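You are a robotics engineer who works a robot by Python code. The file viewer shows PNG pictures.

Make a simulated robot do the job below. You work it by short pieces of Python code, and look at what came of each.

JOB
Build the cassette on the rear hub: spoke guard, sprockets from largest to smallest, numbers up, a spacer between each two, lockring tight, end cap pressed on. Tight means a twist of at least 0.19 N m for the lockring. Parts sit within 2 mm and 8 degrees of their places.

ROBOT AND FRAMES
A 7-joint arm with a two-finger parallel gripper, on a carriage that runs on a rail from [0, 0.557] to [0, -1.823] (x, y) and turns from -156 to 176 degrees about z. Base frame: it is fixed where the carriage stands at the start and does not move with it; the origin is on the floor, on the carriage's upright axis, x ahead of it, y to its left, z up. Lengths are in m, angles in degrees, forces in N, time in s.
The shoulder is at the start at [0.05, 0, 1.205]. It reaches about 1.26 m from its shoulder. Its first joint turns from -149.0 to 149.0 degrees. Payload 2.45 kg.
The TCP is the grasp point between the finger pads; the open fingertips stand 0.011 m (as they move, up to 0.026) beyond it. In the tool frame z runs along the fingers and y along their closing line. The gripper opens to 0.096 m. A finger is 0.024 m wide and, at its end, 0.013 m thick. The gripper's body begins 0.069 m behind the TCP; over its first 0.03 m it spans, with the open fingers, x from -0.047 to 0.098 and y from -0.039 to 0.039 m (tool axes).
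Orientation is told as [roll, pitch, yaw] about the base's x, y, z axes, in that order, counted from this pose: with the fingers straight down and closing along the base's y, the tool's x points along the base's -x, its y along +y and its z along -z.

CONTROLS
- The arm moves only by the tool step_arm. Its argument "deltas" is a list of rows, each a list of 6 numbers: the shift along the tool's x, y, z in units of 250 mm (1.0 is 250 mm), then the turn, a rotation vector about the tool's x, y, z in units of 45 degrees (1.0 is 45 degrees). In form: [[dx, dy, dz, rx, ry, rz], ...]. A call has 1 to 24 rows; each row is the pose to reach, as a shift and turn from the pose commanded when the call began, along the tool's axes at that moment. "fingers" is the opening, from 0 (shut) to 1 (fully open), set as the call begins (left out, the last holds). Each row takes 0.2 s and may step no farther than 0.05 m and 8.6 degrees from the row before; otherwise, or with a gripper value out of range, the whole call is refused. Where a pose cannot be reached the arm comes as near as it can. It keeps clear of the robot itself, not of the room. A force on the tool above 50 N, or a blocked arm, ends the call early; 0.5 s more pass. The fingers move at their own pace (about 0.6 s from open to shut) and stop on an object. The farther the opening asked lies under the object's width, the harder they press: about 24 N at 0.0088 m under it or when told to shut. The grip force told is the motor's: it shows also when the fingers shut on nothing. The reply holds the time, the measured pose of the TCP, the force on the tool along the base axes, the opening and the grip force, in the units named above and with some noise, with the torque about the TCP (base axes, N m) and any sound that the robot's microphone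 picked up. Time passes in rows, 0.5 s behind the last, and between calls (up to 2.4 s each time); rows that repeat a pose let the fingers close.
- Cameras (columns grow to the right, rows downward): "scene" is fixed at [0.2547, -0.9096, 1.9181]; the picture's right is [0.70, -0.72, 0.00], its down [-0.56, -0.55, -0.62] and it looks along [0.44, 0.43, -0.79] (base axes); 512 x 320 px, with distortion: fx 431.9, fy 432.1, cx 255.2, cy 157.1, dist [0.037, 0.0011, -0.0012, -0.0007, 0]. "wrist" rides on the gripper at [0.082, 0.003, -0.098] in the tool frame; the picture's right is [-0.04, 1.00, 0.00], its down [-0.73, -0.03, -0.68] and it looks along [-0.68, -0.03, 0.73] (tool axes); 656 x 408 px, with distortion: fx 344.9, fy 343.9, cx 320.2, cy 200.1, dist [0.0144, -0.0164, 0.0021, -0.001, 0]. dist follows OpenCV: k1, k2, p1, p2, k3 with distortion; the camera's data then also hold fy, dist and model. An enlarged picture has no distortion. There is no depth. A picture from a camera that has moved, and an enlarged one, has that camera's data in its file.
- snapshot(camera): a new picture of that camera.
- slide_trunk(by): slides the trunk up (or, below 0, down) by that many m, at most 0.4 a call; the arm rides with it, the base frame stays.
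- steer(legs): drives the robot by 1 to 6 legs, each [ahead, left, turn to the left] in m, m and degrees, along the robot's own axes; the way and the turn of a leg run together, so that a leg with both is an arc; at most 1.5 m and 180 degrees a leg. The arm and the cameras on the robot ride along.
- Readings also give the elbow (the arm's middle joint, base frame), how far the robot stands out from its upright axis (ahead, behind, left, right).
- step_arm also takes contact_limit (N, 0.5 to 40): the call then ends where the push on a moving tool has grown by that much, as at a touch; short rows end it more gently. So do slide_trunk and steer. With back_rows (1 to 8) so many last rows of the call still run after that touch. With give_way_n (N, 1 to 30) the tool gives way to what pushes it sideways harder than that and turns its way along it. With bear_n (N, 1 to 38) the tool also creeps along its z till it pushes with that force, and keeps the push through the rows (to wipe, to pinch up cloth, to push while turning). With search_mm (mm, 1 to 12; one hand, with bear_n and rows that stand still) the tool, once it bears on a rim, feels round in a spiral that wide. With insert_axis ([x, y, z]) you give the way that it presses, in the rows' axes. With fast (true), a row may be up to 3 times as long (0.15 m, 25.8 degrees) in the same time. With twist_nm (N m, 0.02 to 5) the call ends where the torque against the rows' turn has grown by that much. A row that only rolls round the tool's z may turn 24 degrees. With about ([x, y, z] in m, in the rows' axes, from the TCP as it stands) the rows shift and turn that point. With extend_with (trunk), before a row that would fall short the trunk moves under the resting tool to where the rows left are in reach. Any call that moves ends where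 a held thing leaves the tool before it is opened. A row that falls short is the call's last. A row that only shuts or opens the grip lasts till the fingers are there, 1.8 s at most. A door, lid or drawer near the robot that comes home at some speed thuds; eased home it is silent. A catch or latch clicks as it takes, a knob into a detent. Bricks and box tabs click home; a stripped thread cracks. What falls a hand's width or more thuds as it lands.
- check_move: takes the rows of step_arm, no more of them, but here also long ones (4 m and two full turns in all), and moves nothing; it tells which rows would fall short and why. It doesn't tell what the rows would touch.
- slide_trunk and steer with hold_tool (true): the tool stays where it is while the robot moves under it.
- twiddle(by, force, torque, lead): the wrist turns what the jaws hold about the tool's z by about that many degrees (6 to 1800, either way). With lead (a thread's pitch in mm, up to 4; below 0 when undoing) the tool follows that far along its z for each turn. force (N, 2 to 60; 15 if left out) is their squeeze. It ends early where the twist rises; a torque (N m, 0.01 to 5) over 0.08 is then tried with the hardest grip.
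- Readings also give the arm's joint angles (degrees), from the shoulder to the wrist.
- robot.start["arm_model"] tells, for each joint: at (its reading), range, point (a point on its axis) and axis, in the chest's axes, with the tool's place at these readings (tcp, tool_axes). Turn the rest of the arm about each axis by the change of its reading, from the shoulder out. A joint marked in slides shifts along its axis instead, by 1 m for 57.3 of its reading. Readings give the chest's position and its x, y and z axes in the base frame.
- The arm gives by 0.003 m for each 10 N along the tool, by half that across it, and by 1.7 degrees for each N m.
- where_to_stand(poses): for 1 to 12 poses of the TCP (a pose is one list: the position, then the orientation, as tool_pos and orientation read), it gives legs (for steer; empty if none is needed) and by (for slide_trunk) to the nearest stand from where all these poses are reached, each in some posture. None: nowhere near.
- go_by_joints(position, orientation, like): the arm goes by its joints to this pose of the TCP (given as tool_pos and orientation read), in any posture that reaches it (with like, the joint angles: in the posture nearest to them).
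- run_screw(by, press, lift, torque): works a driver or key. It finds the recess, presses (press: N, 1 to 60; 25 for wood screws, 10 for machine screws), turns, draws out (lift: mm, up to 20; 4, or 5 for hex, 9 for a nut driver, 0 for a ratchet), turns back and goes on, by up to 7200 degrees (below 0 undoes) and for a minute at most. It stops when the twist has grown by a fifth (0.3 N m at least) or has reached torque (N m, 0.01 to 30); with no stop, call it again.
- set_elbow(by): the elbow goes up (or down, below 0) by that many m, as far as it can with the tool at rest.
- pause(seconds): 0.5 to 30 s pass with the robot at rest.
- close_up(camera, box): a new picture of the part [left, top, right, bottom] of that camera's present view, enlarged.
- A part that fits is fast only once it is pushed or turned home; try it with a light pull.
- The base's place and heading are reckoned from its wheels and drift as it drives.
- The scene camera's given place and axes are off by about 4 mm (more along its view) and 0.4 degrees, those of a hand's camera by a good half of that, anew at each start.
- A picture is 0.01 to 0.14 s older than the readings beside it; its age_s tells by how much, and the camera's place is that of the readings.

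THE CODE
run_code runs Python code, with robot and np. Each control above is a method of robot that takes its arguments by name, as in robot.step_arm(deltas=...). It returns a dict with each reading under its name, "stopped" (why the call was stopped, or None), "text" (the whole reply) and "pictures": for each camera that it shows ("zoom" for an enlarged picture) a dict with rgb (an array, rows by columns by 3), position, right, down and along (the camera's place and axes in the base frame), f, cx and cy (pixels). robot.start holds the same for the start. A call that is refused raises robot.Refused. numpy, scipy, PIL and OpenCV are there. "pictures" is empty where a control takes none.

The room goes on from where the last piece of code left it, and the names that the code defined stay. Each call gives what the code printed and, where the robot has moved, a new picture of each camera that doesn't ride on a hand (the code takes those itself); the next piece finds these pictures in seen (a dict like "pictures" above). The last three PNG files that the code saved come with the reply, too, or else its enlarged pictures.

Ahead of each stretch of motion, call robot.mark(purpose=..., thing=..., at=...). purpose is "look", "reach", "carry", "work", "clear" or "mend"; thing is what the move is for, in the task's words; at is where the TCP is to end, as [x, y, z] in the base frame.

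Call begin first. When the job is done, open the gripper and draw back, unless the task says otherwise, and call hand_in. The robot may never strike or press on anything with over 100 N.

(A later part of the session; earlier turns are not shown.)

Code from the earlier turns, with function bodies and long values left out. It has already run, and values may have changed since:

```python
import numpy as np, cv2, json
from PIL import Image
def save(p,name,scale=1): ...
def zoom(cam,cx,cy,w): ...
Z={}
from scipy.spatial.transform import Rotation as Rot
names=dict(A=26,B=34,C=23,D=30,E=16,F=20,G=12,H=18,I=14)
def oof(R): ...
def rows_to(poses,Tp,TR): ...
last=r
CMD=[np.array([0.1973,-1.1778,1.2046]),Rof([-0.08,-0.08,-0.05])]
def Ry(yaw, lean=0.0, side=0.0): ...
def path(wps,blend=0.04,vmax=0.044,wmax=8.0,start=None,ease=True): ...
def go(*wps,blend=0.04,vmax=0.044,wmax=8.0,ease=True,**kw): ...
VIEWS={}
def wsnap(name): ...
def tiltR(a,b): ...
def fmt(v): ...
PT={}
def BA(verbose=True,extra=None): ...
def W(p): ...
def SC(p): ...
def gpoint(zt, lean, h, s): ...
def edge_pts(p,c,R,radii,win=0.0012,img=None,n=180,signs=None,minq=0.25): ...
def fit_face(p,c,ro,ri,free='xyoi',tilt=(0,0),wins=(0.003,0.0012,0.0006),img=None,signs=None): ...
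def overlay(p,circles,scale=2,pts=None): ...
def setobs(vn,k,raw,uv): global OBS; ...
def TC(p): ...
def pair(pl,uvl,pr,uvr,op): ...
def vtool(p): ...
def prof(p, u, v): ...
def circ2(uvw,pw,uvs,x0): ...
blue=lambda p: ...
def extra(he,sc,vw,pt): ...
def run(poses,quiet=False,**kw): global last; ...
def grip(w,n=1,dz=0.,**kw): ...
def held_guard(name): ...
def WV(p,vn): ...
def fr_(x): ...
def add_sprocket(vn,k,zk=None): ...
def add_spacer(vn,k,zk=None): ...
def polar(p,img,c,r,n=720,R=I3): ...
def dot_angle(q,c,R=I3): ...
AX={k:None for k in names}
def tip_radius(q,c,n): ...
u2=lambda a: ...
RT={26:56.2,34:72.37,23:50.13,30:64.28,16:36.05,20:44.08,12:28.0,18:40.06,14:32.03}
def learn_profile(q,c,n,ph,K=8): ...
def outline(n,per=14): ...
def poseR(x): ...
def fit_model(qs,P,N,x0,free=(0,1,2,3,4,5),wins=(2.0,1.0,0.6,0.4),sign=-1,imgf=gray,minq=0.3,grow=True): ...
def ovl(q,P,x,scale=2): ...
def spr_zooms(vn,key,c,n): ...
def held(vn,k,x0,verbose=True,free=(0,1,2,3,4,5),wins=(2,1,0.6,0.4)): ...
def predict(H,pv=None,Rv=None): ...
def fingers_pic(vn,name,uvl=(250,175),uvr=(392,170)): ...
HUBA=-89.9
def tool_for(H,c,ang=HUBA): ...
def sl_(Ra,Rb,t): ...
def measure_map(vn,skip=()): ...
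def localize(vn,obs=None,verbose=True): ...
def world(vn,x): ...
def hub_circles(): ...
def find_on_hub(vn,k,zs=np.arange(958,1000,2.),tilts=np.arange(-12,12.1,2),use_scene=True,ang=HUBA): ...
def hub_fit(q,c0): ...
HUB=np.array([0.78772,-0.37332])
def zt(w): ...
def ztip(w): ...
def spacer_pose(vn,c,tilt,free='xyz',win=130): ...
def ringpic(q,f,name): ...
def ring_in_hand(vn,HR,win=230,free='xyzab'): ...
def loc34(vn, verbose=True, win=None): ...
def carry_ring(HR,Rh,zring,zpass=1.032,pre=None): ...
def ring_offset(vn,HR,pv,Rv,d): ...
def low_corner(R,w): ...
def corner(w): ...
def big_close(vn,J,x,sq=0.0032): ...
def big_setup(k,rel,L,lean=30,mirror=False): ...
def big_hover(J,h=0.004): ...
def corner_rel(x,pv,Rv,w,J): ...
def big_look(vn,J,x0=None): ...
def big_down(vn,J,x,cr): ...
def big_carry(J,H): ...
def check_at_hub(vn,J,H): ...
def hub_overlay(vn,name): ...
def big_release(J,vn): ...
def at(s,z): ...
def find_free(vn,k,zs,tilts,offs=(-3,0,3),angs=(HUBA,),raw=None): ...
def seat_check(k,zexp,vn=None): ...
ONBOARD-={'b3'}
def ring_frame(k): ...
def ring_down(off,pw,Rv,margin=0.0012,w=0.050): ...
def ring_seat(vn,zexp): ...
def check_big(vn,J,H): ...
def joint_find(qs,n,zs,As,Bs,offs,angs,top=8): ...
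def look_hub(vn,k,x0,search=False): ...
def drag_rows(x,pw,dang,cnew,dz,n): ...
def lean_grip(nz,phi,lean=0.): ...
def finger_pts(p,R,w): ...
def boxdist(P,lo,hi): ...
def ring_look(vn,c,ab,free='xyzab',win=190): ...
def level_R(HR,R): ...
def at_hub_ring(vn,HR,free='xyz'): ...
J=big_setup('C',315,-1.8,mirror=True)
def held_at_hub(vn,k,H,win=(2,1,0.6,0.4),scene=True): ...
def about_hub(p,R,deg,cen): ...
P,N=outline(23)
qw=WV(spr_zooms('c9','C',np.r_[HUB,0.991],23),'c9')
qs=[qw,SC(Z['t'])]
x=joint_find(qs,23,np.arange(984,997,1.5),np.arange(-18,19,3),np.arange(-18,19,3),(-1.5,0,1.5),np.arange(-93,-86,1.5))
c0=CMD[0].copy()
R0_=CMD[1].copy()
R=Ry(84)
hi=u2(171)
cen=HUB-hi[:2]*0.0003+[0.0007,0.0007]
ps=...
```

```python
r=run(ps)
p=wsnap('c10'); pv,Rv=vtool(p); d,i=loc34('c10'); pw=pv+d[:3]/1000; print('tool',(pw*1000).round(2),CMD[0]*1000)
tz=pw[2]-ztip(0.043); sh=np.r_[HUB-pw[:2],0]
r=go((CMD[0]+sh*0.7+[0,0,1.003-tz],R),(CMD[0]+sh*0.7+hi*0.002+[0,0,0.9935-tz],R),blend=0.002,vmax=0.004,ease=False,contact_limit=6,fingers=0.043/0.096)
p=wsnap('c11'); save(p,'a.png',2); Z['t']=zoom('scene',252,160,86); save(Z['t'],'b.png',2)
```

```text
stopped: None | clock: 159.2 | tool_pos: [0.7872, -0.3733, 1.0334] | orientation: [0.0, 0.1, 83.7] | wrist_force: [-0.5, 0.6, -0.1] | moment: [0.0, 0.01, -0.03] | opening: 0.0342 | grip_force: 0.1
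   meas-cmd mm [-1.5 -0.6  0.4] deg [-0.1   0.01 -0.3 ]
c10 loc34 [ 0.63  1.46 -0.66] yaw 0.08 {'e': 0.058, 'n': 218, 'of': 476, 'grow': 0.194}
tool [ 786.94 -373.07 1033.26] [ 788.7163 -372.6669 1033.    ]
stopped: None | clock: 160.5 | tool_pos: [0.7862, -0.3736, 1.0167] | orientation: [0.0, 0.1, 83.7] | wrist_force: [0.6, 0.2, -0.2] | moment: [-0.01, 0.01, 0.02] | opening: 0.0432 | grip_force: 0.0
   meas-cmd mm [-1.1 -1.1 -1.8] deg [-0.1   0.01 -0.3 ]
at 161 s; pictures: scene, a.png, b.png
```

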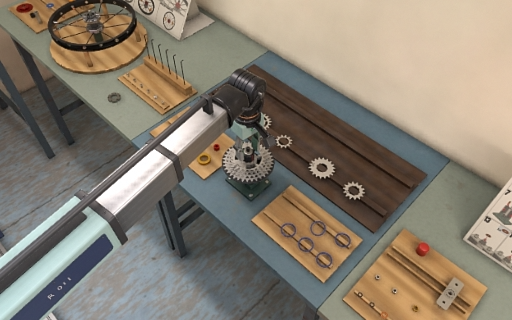

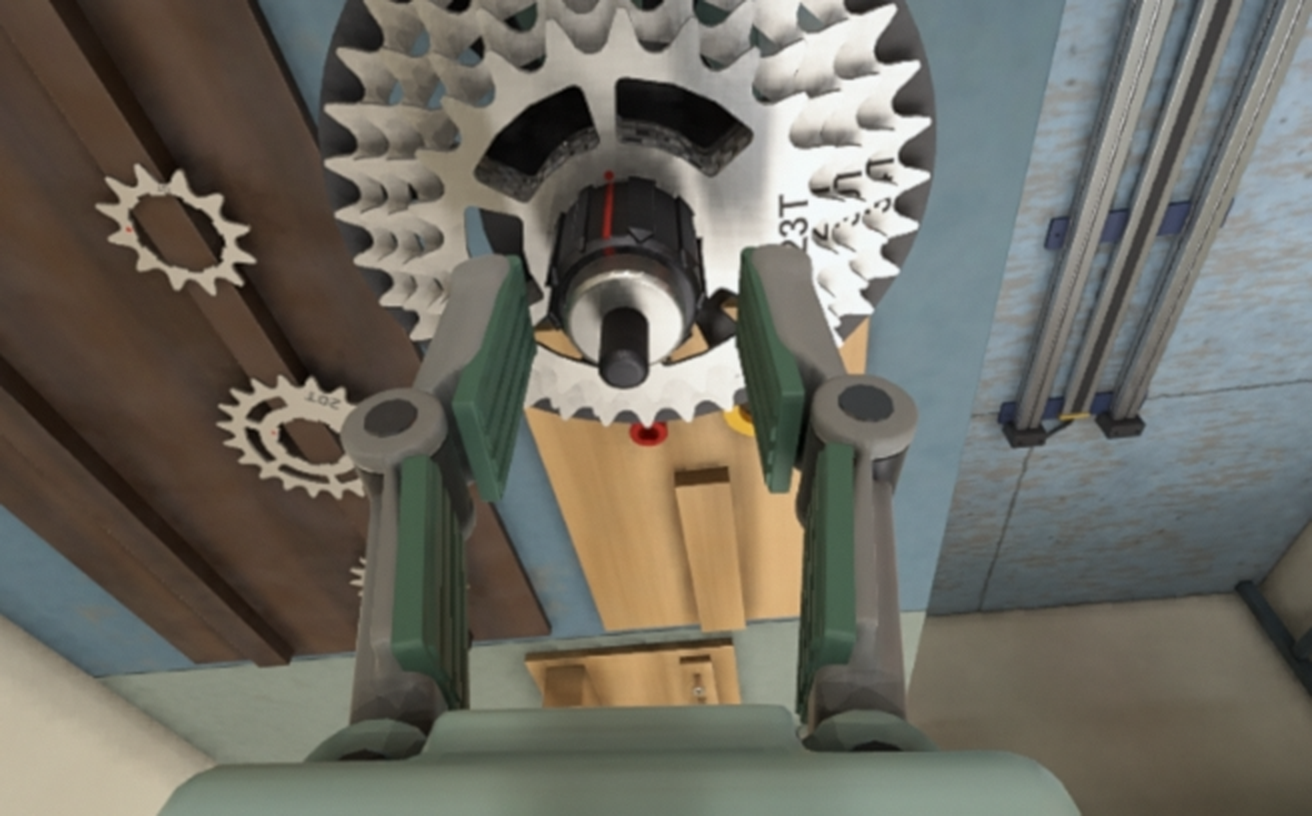

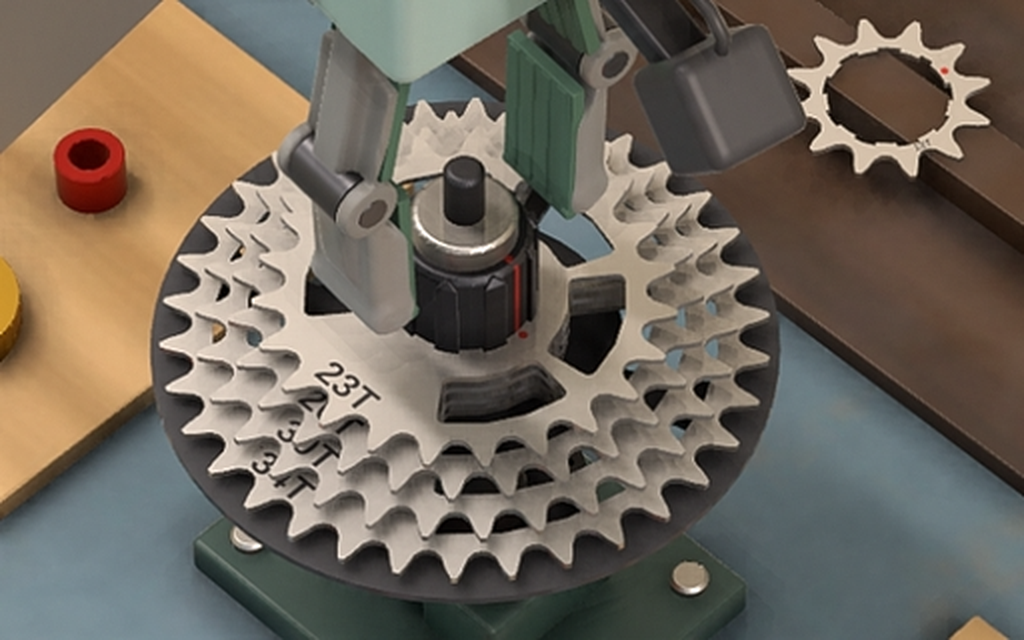

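```python
loc34('c11'); x23=seat_check('C',970.3,'c11')
def reach_flat(k,psi,vn,tz=0.0215):
    c,nz,ab=ring_frame(k); R=Ry(psi); tp=c+[0.0008,0.0008,tz+0.0002]
    c0=CMD[0].copy(); R0_=CMD[1].copy(); d=tp[:2]-c0[:2]; L=np.linalg.norm(d); u=d/L
    wps=[(np.r_[c0[:2],1.062],sl_(R0_,R,0.1)),(np.r_[c0[:2]+u*max(0.125,0.6*L),1.03],sl_(R0_,R,0.7)),(tp+[0,0,0.035],R),(tp,R)]
    robot.mark(purpose='reach',thing='spacer',at=tp.tolist())
    r=go(*wps,blend=[0.015,0.05,0.025],fingers=0.053/0.096)
    return ring_look(vn,c,(0,0),'xyzab',230)
if abs(x23[2]-970.3)<0.6:
    ZTOP=x23[2]/1000
    f,t,pv,Rv=reach_flat('f3',85,'s4a')
```

```text
c11 loc34 [ 1.73  0.81 -0.9 ] yaw 0.03 {'e': 0.053, 'n': 273, 'of': 476, 'grow': 0.212}
seat 23 [ 787.41 -373.33  970.46    0.06   -0.02  -90.39] {'e': 0.063, 'n': 389, 'of': 644, 'grow': 0.156} dot [-85.5  17.5  48.6]
stopped: None | clock: 162.9 | tool_pos: [0.7417, -0.5735, 0.8941] | orientation: [-0.1, -0.1, 84.8] | wrist_force: [0.1, 0.3, 0.4] | moment: [0.0, 0.0, -0.02] | opening: 0.0534 | grip_force: 0.0
   meas-cmd mm [-1.7 -1.   1.2] deg [ 0.09 -0.11 -0.2 ]
s4a x=741.21 y=-573.82 z=870.79 a=0.26 b=-0.10 o=20.87 i=17.67 h=1.95 e=0.05 n=1032 tool [-0.65 -1.54 22.82] view-cmd [-3.77 -1.92  0.73]
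at 163 s; pictures: scene, a.png
```

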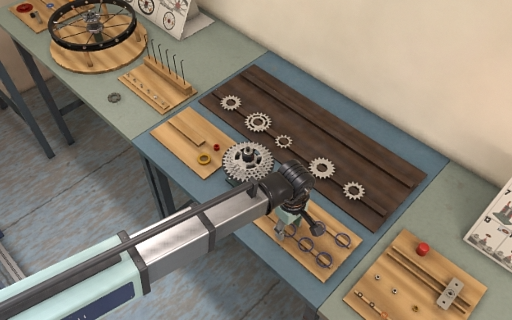

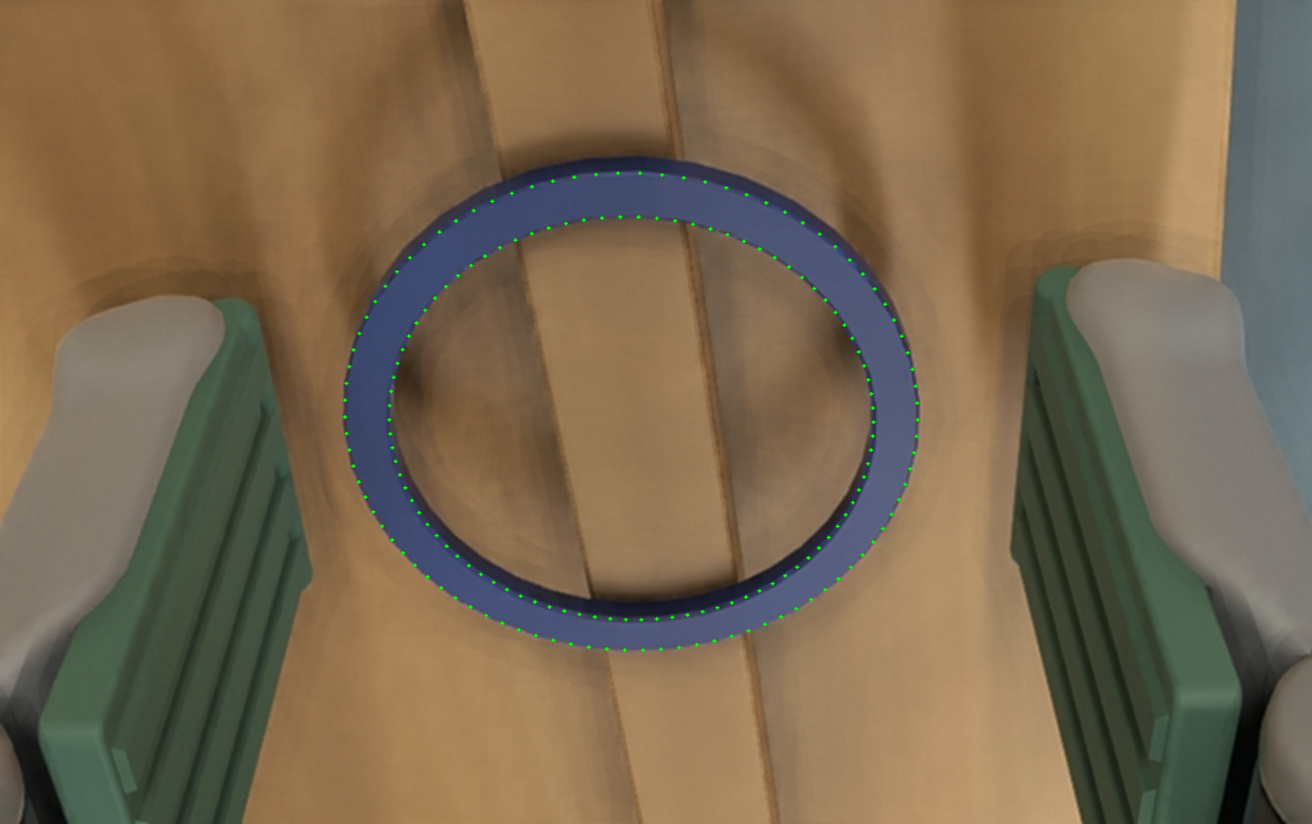

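```python
def take_ring(k,f,t,Rv,vn,tz=0.0205):
    dl=(t-[0,0,tz])*[0.5,0.7,0.85]
    if abs(dl[2])>0.0009 or abs(dl[1])>0.0015: r=run([(CMD[0]+CMD[1]@dl,CMD[1].copy())])
    else: dl=dl*0
    r=grip(0.0355)
    f,q,HR,pv,Rv=ring_in_hand(vn,((t-dl)*[1,0,1],Rv.T@np.array([0,0,1.]))); ringpic(q,f,'b.png'); ONBOARD.discard(k)
    return HR
HR=take_ring('f3',f,t,Rv,'s4b')
if last['grip_force']>5 and HR[0][2]<0.0222:
    Rh=Ry(78); r=carry_ring(HR,Rh,1.0015)
    if not r['stopped']: c,c2,pw,Rv=at_hub_ring('s4c',HR)
```

```text
stopped: None | clock: 163.5 | tool_pos: [0.7421, -0.5735, 0.891] | orientation: [0.0, -0.1, 84.7] | wrist_force: [0.8, -0.4, -0.1] | moment: [0.04, 0.01, -0.01] | opening: 0.0534 | grip_force: 0.1
   meas-cmd mm [-2.4 -1.3  0.1] deg [ 0.1  -0.01 -0.3 ]
stopped: None | clock: 164.3 | tool_pos: [0.7425, -0.5731, 0.891] | orientation: [0.0, -0.1, 84.7] | wrist_force: [0.1, -0.2, 0.1] | moment: [0.03, 0.02, 0.0] | opening: 0.0418 | grip_force: 13.8
   meas-cmd mm [-2.  -0.9  0.1] deg [ 0.1  -0.01 -0.3 ]
   TEXT ['mean force: [0.25, 0.18, 0.12]']
s4b ring x=742.45 y=-574.29 z=870.45 a=-0.16 b=0.34 o=20.87 i=17.67 h=1.95 e=0.07 n=1042 tool [ 0.03  0.05 19.63]
stopped: None | clock: 166.6 | tool_pos: [0.7868, -0.3726, 1.0197] | orientation: [0.0, 0.0, 77.9] | wrist_force: [0.4, 0.0, -0.1] | moment: [0.01, 0.0, 0.0] | opening: 0.0418 | grip_force: 13.6
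   meas-cmd mm [-1.   0.7 -1.4] deg [ 0.   0.  -0.1]
s4c ring x=786.30 y=-373.18 z=1000.27 a=-0.21 b=0.56 o=20.87 i=17.67 h=1.95 e=0.16 n=948 tool [ 0.05  0.01 19.51]
s4c loc34 [ 0.54 -0.22 -0.02] yaw 0.12 {'e': 0.062, 'n': 269, 'of': 476, 'grow': 0.179}
ring world [ 786.84 -373.4  1000.25] offset [-0.88 -0.08]
pred [ 786.81 -373.37 1000.13] [-0.91 -0.05]
at 167 s; pictures: scene, b.png, a.png
```

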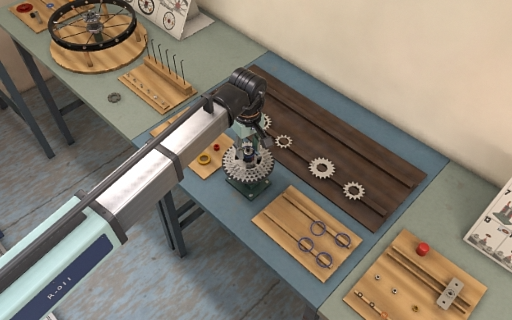

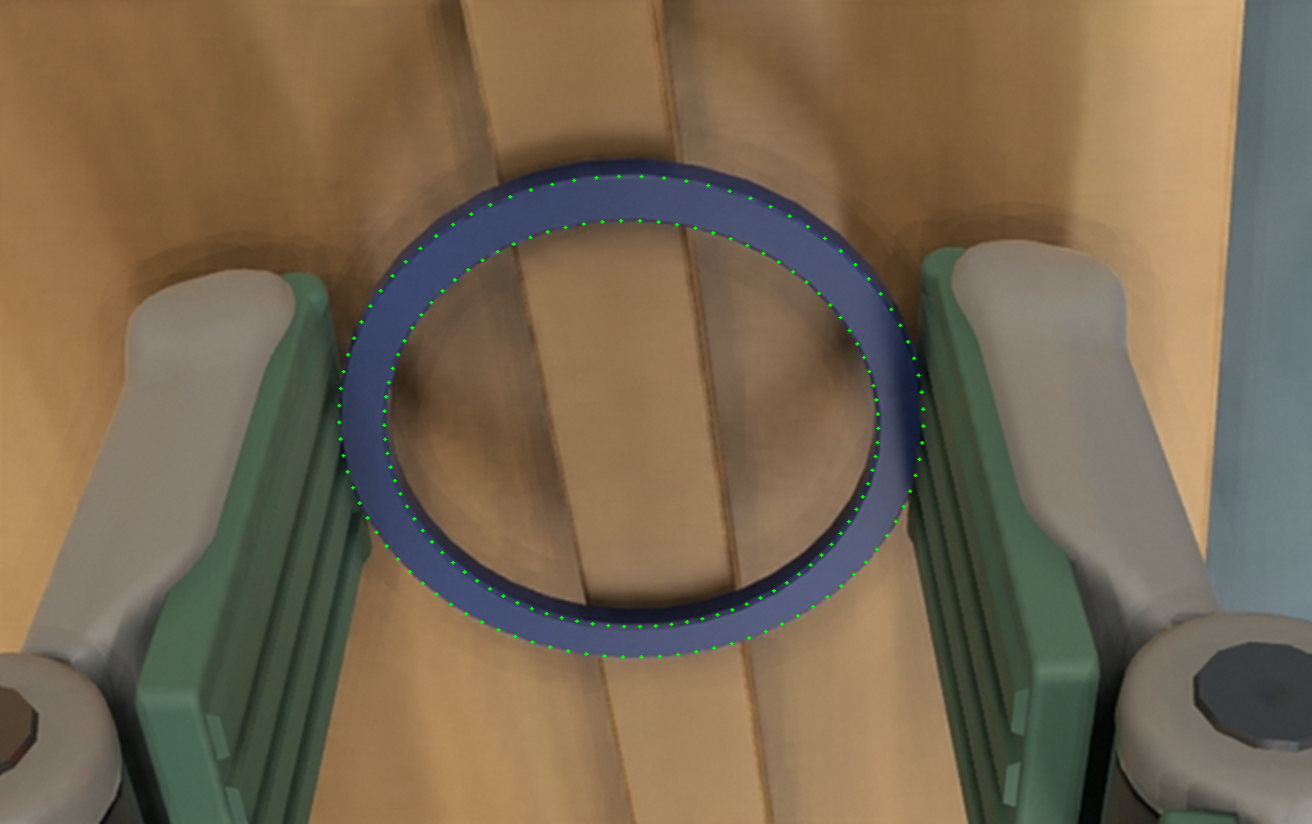

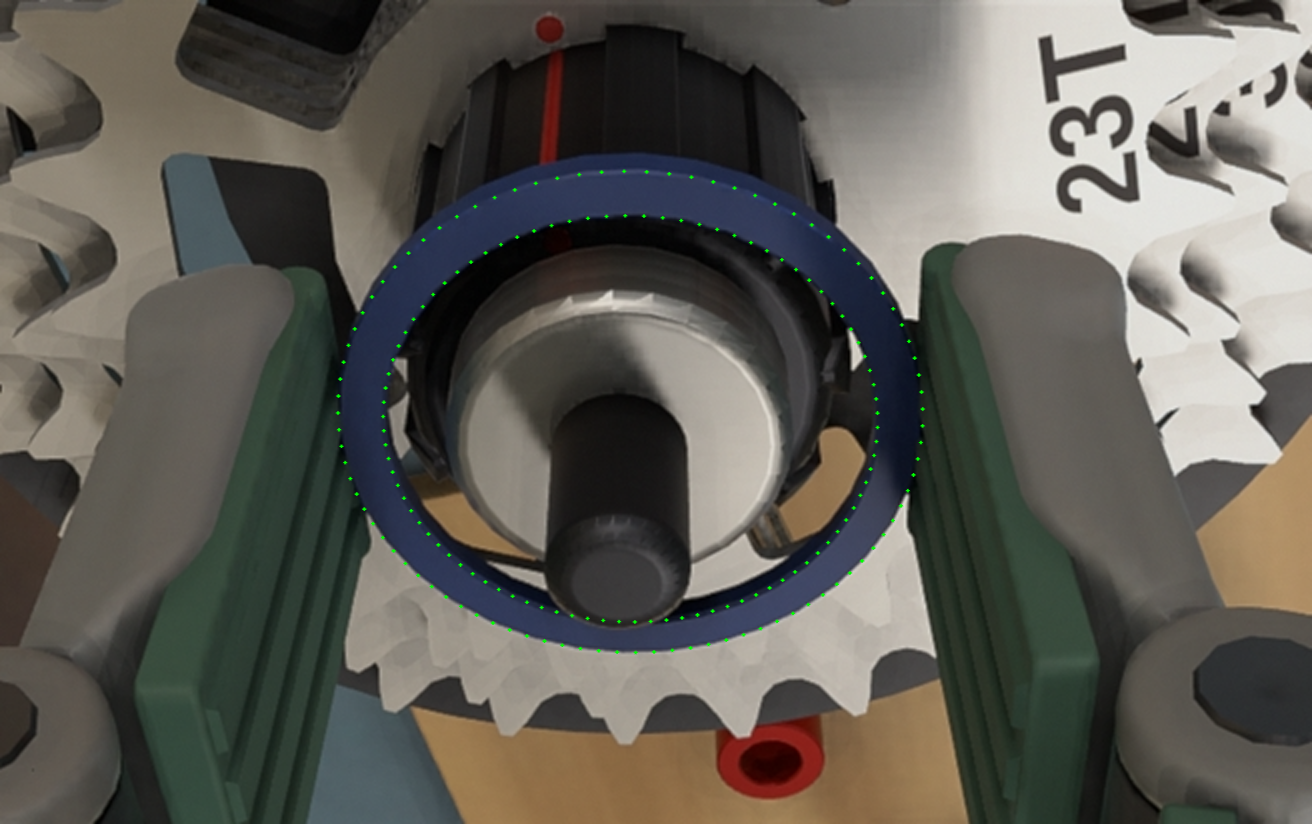

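```python
r=ring_down([-0.75,0.0],pw,Rv)
if not r['stopped']:
    robot.mark(purpose='clear',thing='spacer',at=(CMD[0]+[0,0,0.07]).tolist())
    r=grip(0.051); f=ring_seat('s4d',ZTOP+0.0024)
else:
    c,c2,pw,Rv=at_hub_ring('s4d',HR)
print({k:(PT[k],AX[k]) for k in 'FHEIG'})
```

```text
stopped: None | clock: 168.3 | tool_pos: [0.787, -0.3726, 0.9968] | orientation: [-0.1, -0.1, 77.9] | wrist_force: [1.7, 1.8, 1.2] | moment: [0.03, -0.08, 0.03] | opening: 0.0418 | grip_force: 14.1
   meas-cmd mm [-1.5  0.7 -1.7] deg [ 0.08 -0.12 -0.1 ]
stopped: None | clock: 169.1 | tool_pos: [0.7877, -0.3748, 0.9964] | orientation: [-0.1, -0.1, 77.9] | wrist_force: [-0.9, -0.6, 0.8] | moment: [-0.02, -0.01, -0.02] | opening: 0.051 | grip_force: 0.2
   meas-cmd mm [-0.8 -1.5 -2.1] deg [ 0.08 -0.12 -0.1 ]
   TEXT ['mean force: [0.55, 0.62, 0.11]']
s4d loc34 [0.3  0.14 0.3 ] yaw 0.11 {'e': 0.062, 'n': 268, 'of': 476, 'grow': 0.206}
ring seat x=787.72 y=-373.32 z=972.40 a=0.00 b=0.00 o=20.87 i=17.67 h=1.95 e=0.13 n=687
{'F': (array([ 0.973 , -0.2333,  0.8725]), np.float64(-35.036768880367006)), 'H': (array([ 0.9729, -0.5046,  0.8725]), np.float64(-157.776436101139)), 'E': (array([ 0.9729, -0.1035,  0.8725]), np.float64(-70.01754018800682)), 'I': (array([ 0.9726, -0.6235,  0.8725]), np.float64(-125.03734295247523)), 'G': (array([ 0.9696, -0.3505,  0.8725]), np.float64(-19.163743644998373))}
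at 169 s; pictures: scene, a.png
```

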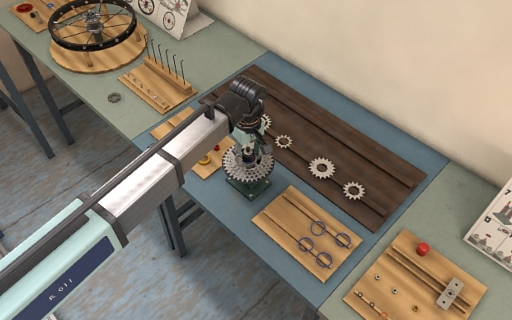

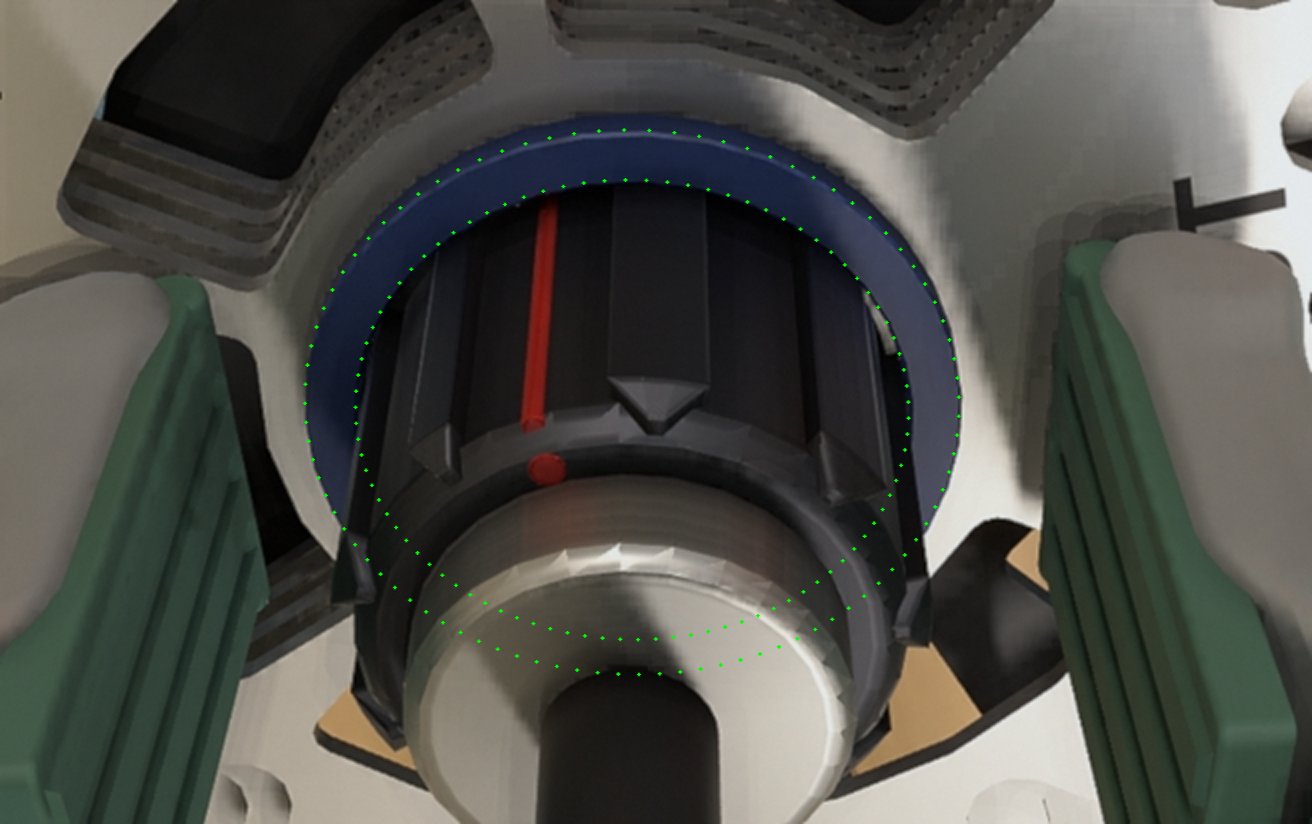

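```python
def spr_width(k): return 2*RT[names[k]]/1000*np.cos(np.pi/12)
def spr_look(vn,k,x0,wide=True):
    n=names[k]; P,N=outline(n); p=wsnap(vn); pv,Rv=vtool(p); q=W(spr_zooms(vn,k,x0[:3]/1000,n)); x=x0
    if wide: x,i=fit_model([q],P,N,x,free=(0,1),wins=(3,2),grow=False); x,i=fit_model([q],P,N,x,free=(0,1,2,5),wins=(2,1),grow=False)
    x,i=fit_model([q],P,N,x,wins=(1,0.6,0.4)); H=(Rv.T@(x[:3]/1000-pv),Rv.T@poseR(x))
    yaw=np.degrees(np.arctan2(Rv[1,1],Rv[0,1])); da=(x[5]+15-yaw+15)%30-15
    print(vn,x.round(2),i,'tool',(H[0]*1000).round(2),'flat-vs-closing',round(da,2),'dot',round(dot_angle(q,x[:3]/1000,tiltR(x[3],x[4]))[0]-x[5],1))
    Image.fromarray(ovl(q,P,x)).save('a.png'); return x,H,da
def reach_spr(k,psi0,vn,depth=0.0055,wopen=None):
    psi=AX[k]+15-90+30*round((psi0-(AX[k]+15-90))/30); R=Ry(psi); w=spr_width(k); wopen=wopen or min(0.096,w+0.012)
    tp=PT[k]+[0.0008,0.0008,ztip(w)-depth+0.0007]
    c0=CMD[0].copy(); R0_=CMD[1].copy(); d=tp[:2]-c0[:2]; L=np.linalg.norm(d); u=d/L; zc=1.034+ztip(wopen)
    wps=[(np.r_[c0[:2],zc],sl_(R0_,R,0.1)),(np.r_[c0[:2]+u*max(0.155,0.62*L),zc-0.03],sl_(R0_,R,0.75)),(tp+[0,0,0.035],R),(tp,R)]
    t=robot.check_move(deltas=rows_to(wps,*CMD))['text']; print(round(psi,1),t); assert t.startswith('every')
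    robot.mark(purpose='reach',thing=f'{names[k]}T sprocket',at=tp.tolist())
    r=go(*wps,blend=[0.015,0.05,0.025],fingers=wopen/0.096)
    return spr_look(vn,k,np.r_[PT[k]*1000,0,0,AX[k]])
x,H,da=reach_spr('F',70,'f1'); print('want z',(ztip(spr_width('F'))-0.0055)*1000); save(VIEWS['f1'],'b.png',2)
```

```text
70.0 every row is in reach
stopped: None | clock: 171.6 | tool_pos: [0.9729, -0.2339, 0.8817] | orientation: [0.1, -0.1, 70.0] | wrist_force: [-0.2, -0.1, 0.2] | moment: [-0.03, 0.03, 0.0] | opening: 0.096 | grip_force: 0.1
   meas-cmd mm [-0.9 -1.4 -0.6] deg [0.13 0.06 0.04]
f1 [ 971.88 -233.77  873.56   -0.     -0.07  -35.02] {'e': 0.035, 'n': 277, 'of': 280, 'grow': 0.188} tool [0.42 0.24 8.9 ] flat-vs-closing 0.1 dot 4.0
want z 9.123402910712793
at 172 s; pictures: scene, a.png, b.png
```

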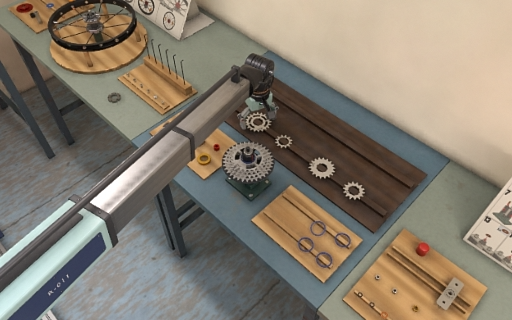

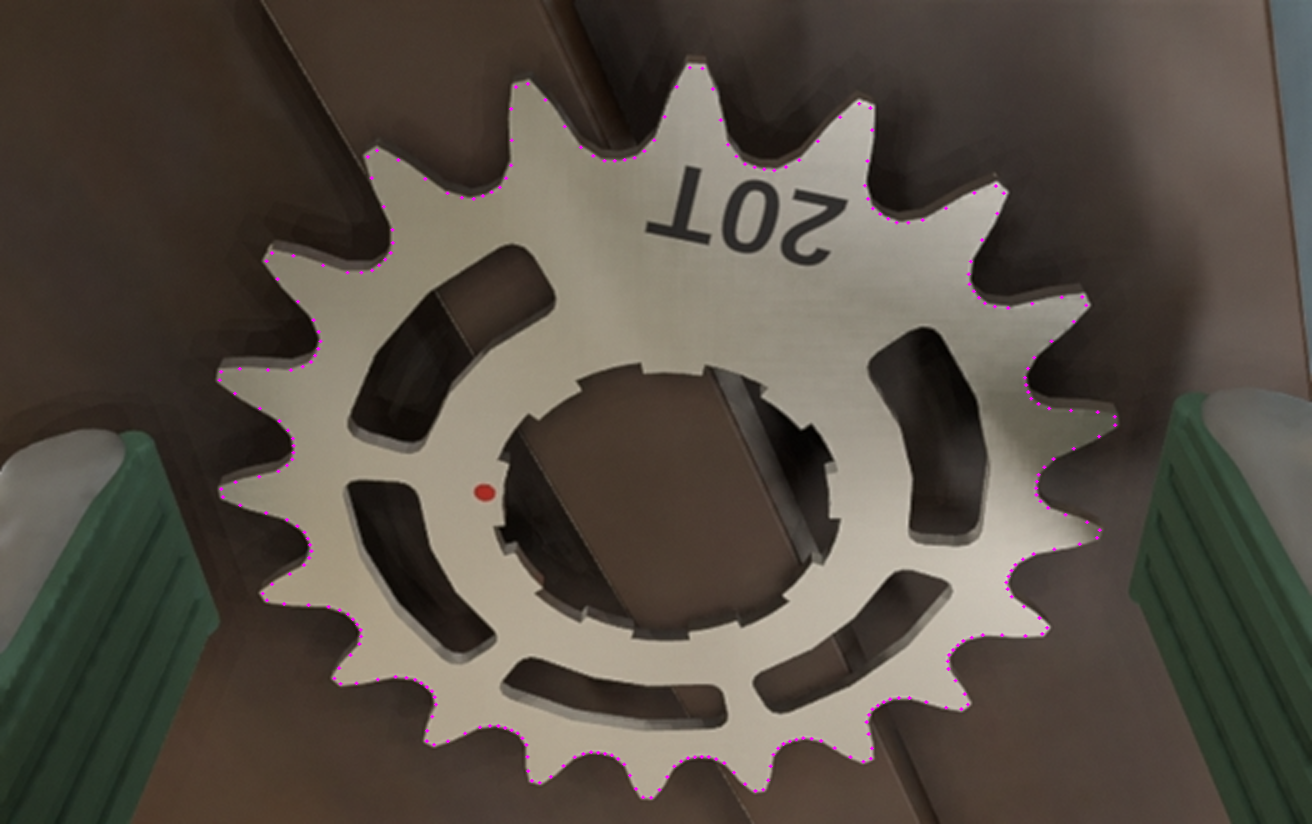

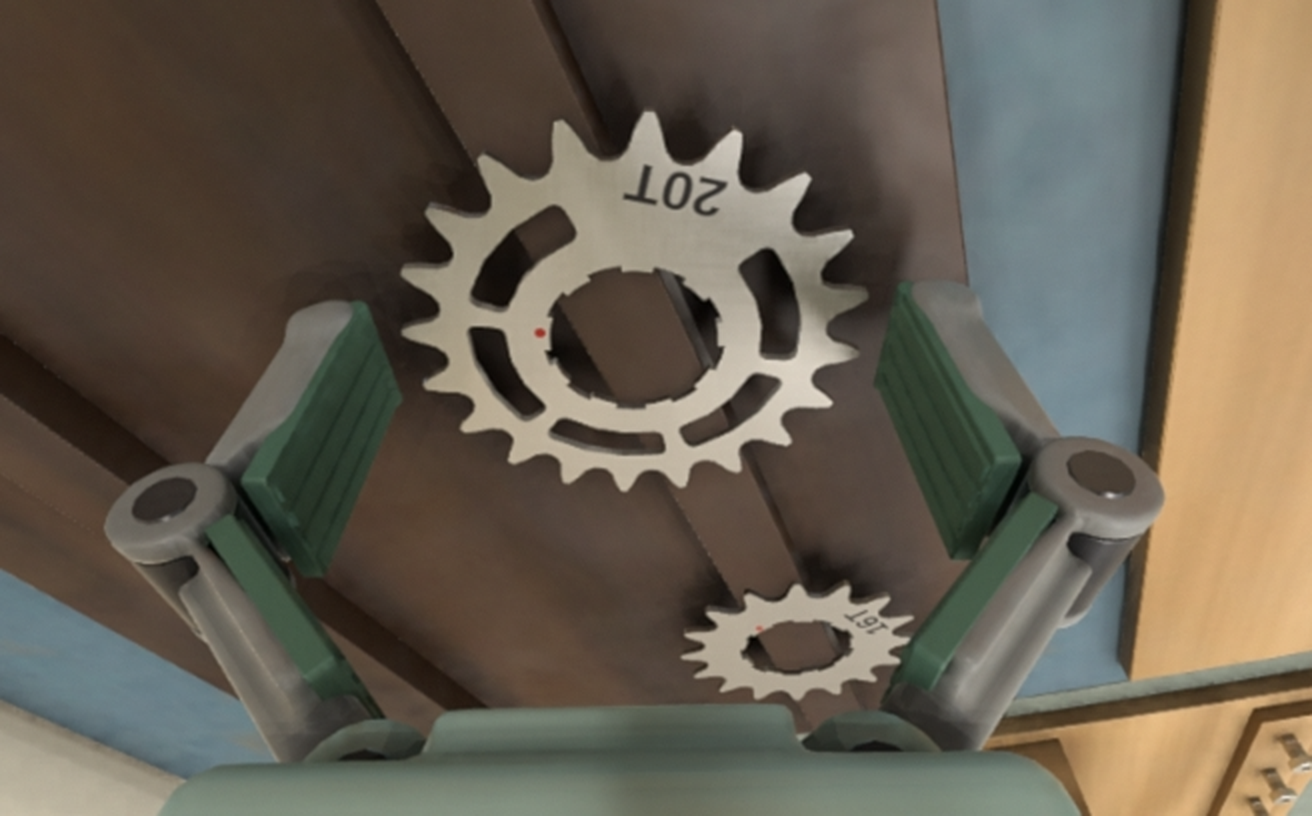

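```python
def take_spr(k,x,H,vn,depth=0.0055,sq=0.0075):
    w=spr_width(k); dl=(H[0]-[0,0,ztip(w)-depth])*[0.5,0.7,0.85]
    if abs(dl[2])>0.0008 or abs(dl[1])>0.0013 or abs(dl[0])>0.002: r=run([(CMD[0]+CMD[1]@dl,CMD[1].copy())])
    r=grip(w-sq); x,H,da=spr_look(vn,k,x); ONBOARD.discard(k); print('depth',round((ztip(last['opening'])-H[0][2])*1000,2)); return x,H
def carry_spr(k,H,ztop=1.0015):
    tp,Rh=tool_for(H,np.r_[HUB,ztop]); tp=tp+[0.0007,0.0003,0.0005]; c0=CMD[0].copy(); R0_=CMD[1].copy(); up=1.042-ztop
    robot.mark(purpose='carry',thing=f'{names[k]}T sprocket',at=tp.tolist())
    d=tp[:2]-c0[:2]; L=np.linalg.norm(d); u=d/L
    a=np.r_[c0[:2]+u*max(0.005,L-0.19),c0[2]+0.075]; b=np.r_[c0[:2]+u*max(0.02,L-0.115),tp[2]+up]
    wps=[(c0+[0,0,0.025],R0_),(a,sl_(R0_,Rh,0.3)),(b,sl_(R0_,Rh,0.8)),(tp+[0,0,up],Rh),(tp,Rh)]
    t=robot.check_move(deltas=rows_to(wps,*CMD))['text']; print(oof(Rh).round(1),t); assert t.startswith('every')
    return go(*wps,blend=[0.02,0.04,0.06,0.022])
x,H=take_spr('F',x,H,'f2')
if last['grip_force']>10 and abs(last['opening']-spr_width('F'))<0.0015:
    r=carry_spr('F',H)
    if not r['stopped']: x3,o,H2,pw,Rv=held_at_hub('f3','F',H); hub_overlay('f3','b.png')
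```

```text
stopped: None | clock: 172.4 | tool_pos: [0.9726, -0.2331, 0.8823] | orientation: [0.0, -0.1, 70.0] | wrist_force: [-1.5, 0.8, 2.1] | moment: [-0.03, 0.03, 0.01] | opening: 0.0853 | grip_force: 18.9
   meas-cmd mm [-1.2 -0.6 -0. ] deg [ 0.09 -0.03  0.04]
   TEXT ['mean force: [-0.21, 0.05, 1.03]']
f2 [ 972.81 -233.19  872.51   -0.01    0.04  -35.09] {'e': 0.033, 'n': 265, 'of': 280, 'grow': 0.194} tool [ 0.49 -0.03  9.58] flat-vs-closing 0.1 dot 4.0
depth 4.99
[ 0.  -0.1 15. ] every row is in reach
stopped: None | clock: 175.1 | tool_pos: [0.7905, -0.3739, 1.0103] | orientation: [-0.2, -0.3, 14.8] | wrist_force: [0.8, -0.2, 0.0] | moment: [0.02, 0.02, 0.0] | opening: 0.0853 | grip_force: 19.3
   meas-cmd mm [ 1.6 -1.  -1.3] deg [-0.17 -0.26 -0.2 ]
f3 loc [ 0.13 -0.07 -1.35 -0.01  0.01  0.  ] ['G', 'I', 'lock'] max res mm 0.06
f3 loc34 [-0.02 -0.06 -1.2 ] yaw 0.14 {'e': 0.051, 'n': 204, 'of': 476, 'grow': 0.227}
f3 fit {'e': 0.04, 'n': 235, 'of': 280, 'grow': 0.165} in-hand change [ 0.02 -0.01 -0.01] [ 0.03 -0.06  0.  ]
  by map [ 789.18 -374.25 1001.83   -0.21   -0.34  -90.16] [ 1.46 -0.93]
  by 34T [ 789.05 -374.21 1002.01   -0.19   -0.35  -90.16] [ 1.33 -0.89]
  scene [ 1.54 -0.68] -90.25 {'e': 0.089, 'n': 212, 'of': 280, 'grow': 0.209}
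  offset [ 1.46 -0.89]
at 175 s; pictures: scene, a.png, b.png
```

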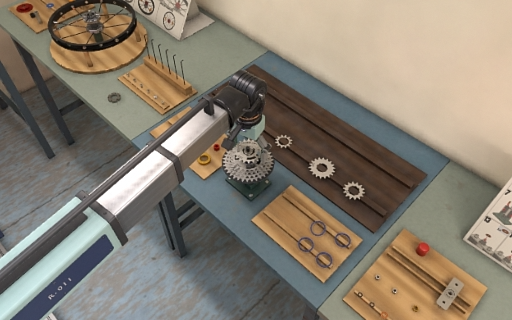

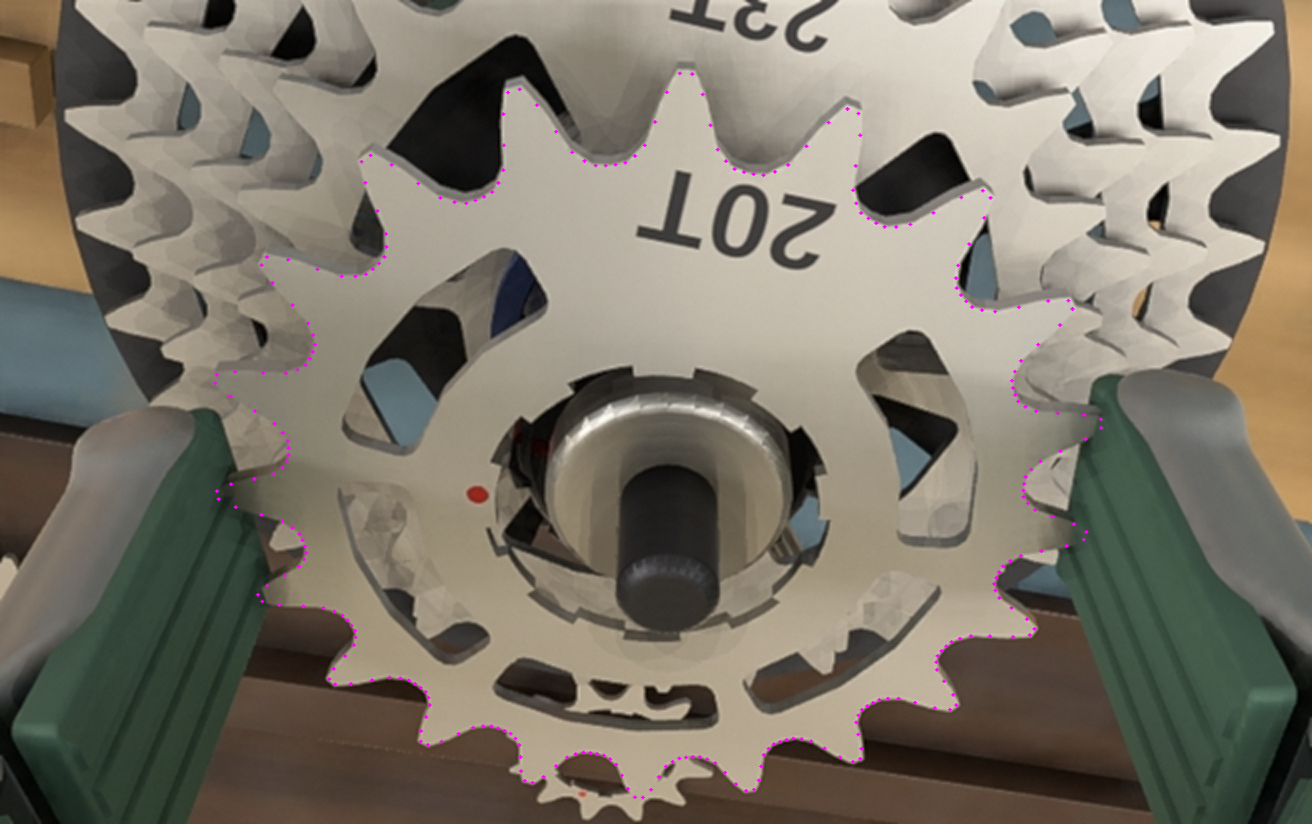

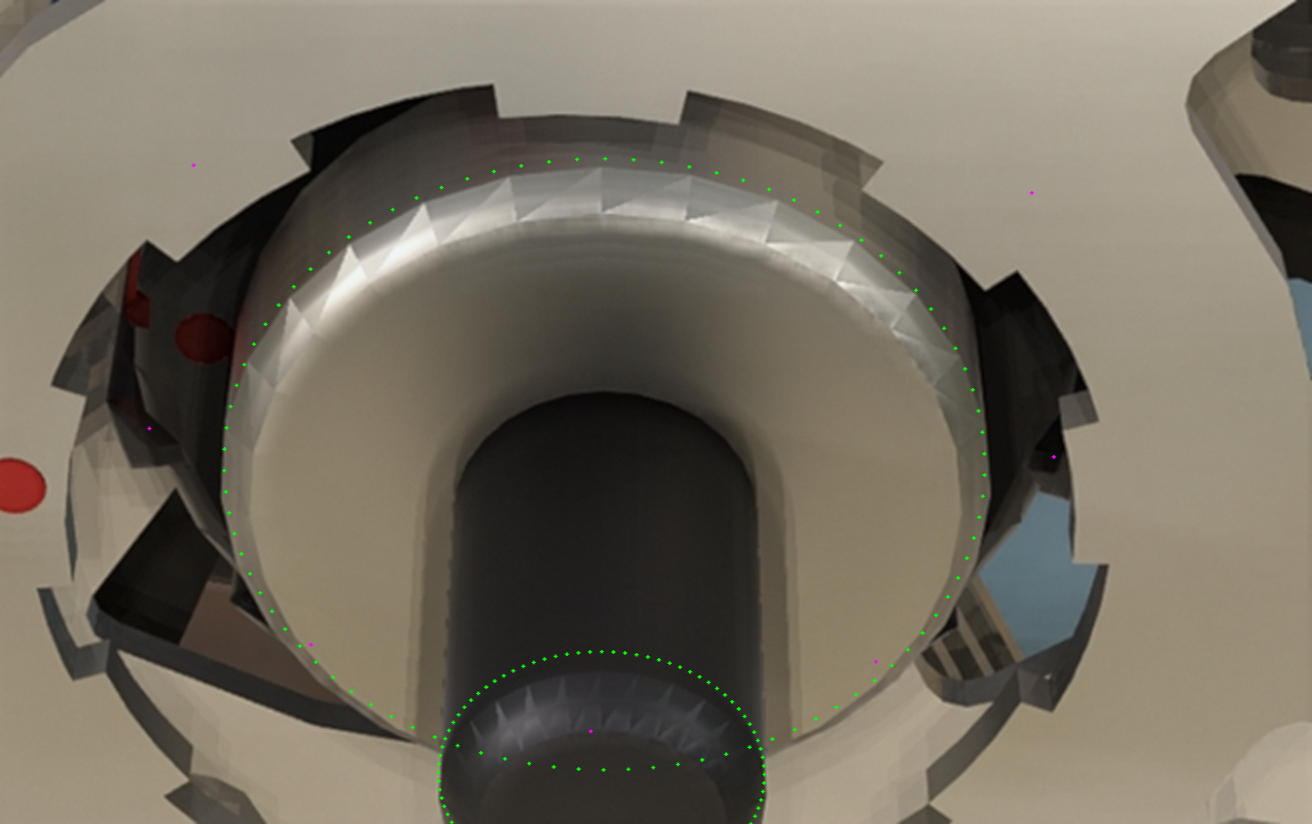

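```python
def spr_down(k,o,x3,pw,Rv,gain=0.85,margin=0.0010):
    c0=CMD[0].copy(); dz=ZTOP+margin-(pw[2]+low_corner(Rv,last['opening'])); sh=np.r_[-gain*np.array(o)/1000,0]
    R=Rot.from_euler('z',HUBA-0.1-x3[5],degrees=True).as_matrix()@CMD[1]
    robot.mark(purpose='carry',thing=f'{names[k]}T sprocket',at=(c0+sh+[0,0,dz]).tolist())
    p1=c0+sh+[0,0,-0.002]
    return run([(p1,R)]+path([(c0+sh+[0,0,dz],R)],vmax=0.004,start=(p1,R),ease=False),contact_limit=7)
r=spr_down('F',o,x3,pw,Rv)
x3,o,H2,pw,Rv=held_at_hub('f4','F',H2)
```

```text
stopped: stopped in row 5: the force on the tool changed by as much as was asked; the commanded pose now lies on the row's line, as far along as the tool got | clock: 176.6 | tool_pos: [0.7877, -0.3721, 1.004] | orientation: [-0.2, -0.3, 14.9] | wrist_force: [2.2, -1.1, -1.3] | moment: [-0.02, -0.01, 0.01] | opening: 0.0853 | grip_force: 18.3
   meas-cmd mm [0.1 0.  0. ] deg [-0.17 -0.26 -0.26]
f4 loc [-0.64  0.29  0.06  0.01  0.02  0.01] ['G', 'lock'] max res mm 0.02
f4 loc34 [-0.7   0.12  0.41] yaw 0.15 {'e': 0.058, 'n': 207, 'of': 476, 'grow': 0.221}
f4 fit {'e': 0.039, 'n': 215, 'of': 280, 'grow': 0.181} in-hand change [-0.04 -0.01  0.03] [-0.01 -0.05 -0.  ]
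  by map [ 787.03 -373.01  994.15   -0.25   -0.42  -90.16] [-0.69  0.31]
  by 34T [ 787.01 -373.21  994.52   -0.26   -0.44  -90.17] [-0.71  0.11]
  scene [-0.56  0.05] -90.26 {'e': 0.059, 'n': 198, 'of': 280, 'grow': 0.252}
  offset [-0.69  0.11]
at 177 s; pictures: scene, a.png
```

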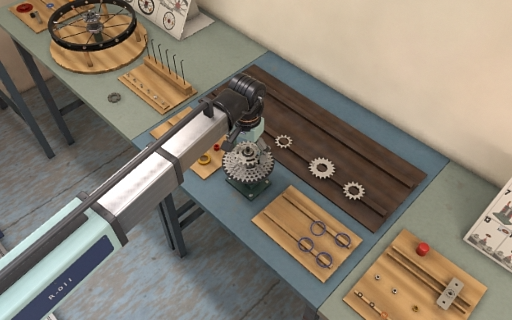

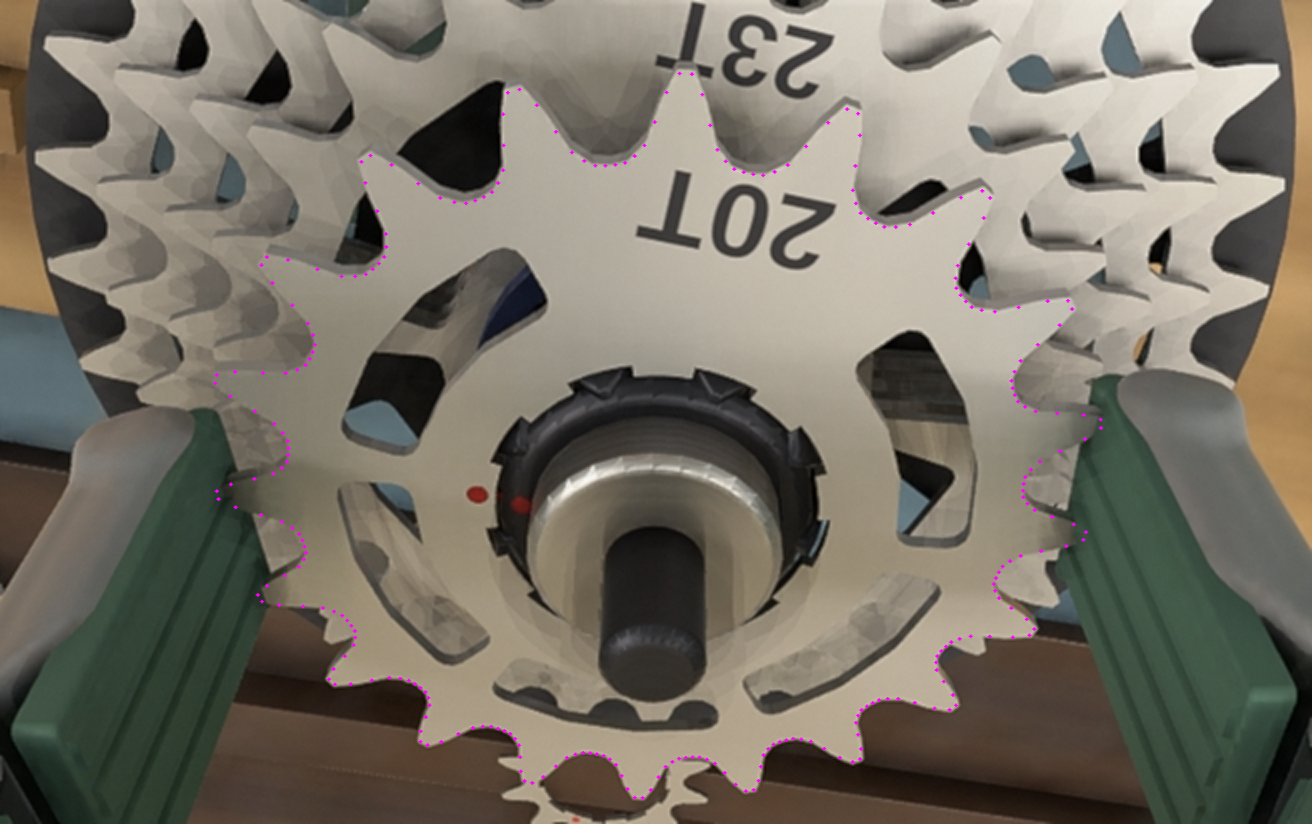

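```python
c0=CMD[0].copy(); dz=ZTOP+0.001-(pw[2]+low_corner(Rv,last['opening'])); sh=np.array([0.0011,-0.0002,0]); R=CMD[1].copy(); p1=c0+sh
r=run([(p1,R)]+path([(p1+[0,0,dz],R)],vmax=0.004,start=(p1,R),ease=False),contact_limit=7)
x3,o,H2,pw,Rv=held_at_hub('f5','F',H2)
```

```text
stopped: None | clock: 178.3 | tool_pos: [0.7877, -0.3734, 0.9865] | orientation: [-0.2, -0.3, 14.8] | wrist_force: [0.5, 0.4, 0.0] | moment: [0.02, -0.02, -0.01] | opening: 0.0853 | grip_force: 19.3
   meas-cmd mm [-1.  -1.1  0.3] deg [-0.17 -0.26 -0.36]
f5 loc [ 1.49  0.34 -0.19 -0.03 -0.   -0.03] ['E', 'G', 'lock'] max res mm 0.06
f5 loc34 [1.43 0.19 0.13] yaw 0.11 {'e': 0.056, 'n': 238, 'of': 476, 'grow': 0.236}
f5 fit {'e': 0.041, 'n': 208, 'of': 280, 'grow': 0.14} in-hand change [ 0.11  0.   -0.13] [-0.07  0.04 -0.  ]
  by map [ 787.19 -373.48  977.59   -0.16   -0.34  -90.14] [-0.53 -0.16]
  by 34T [ 787.12 -373.54  977.92   -0.13   -0.33  -90.1 ] [-0.6  -0.22]
  scene [-0.46 -0.18] -90.14 {'e': 0.071, 'n': 184, 'of': 280, 'grow': 0.241}
  offset [-0.53 -0.18]
at 178 s; pictures: scene, a.png
```

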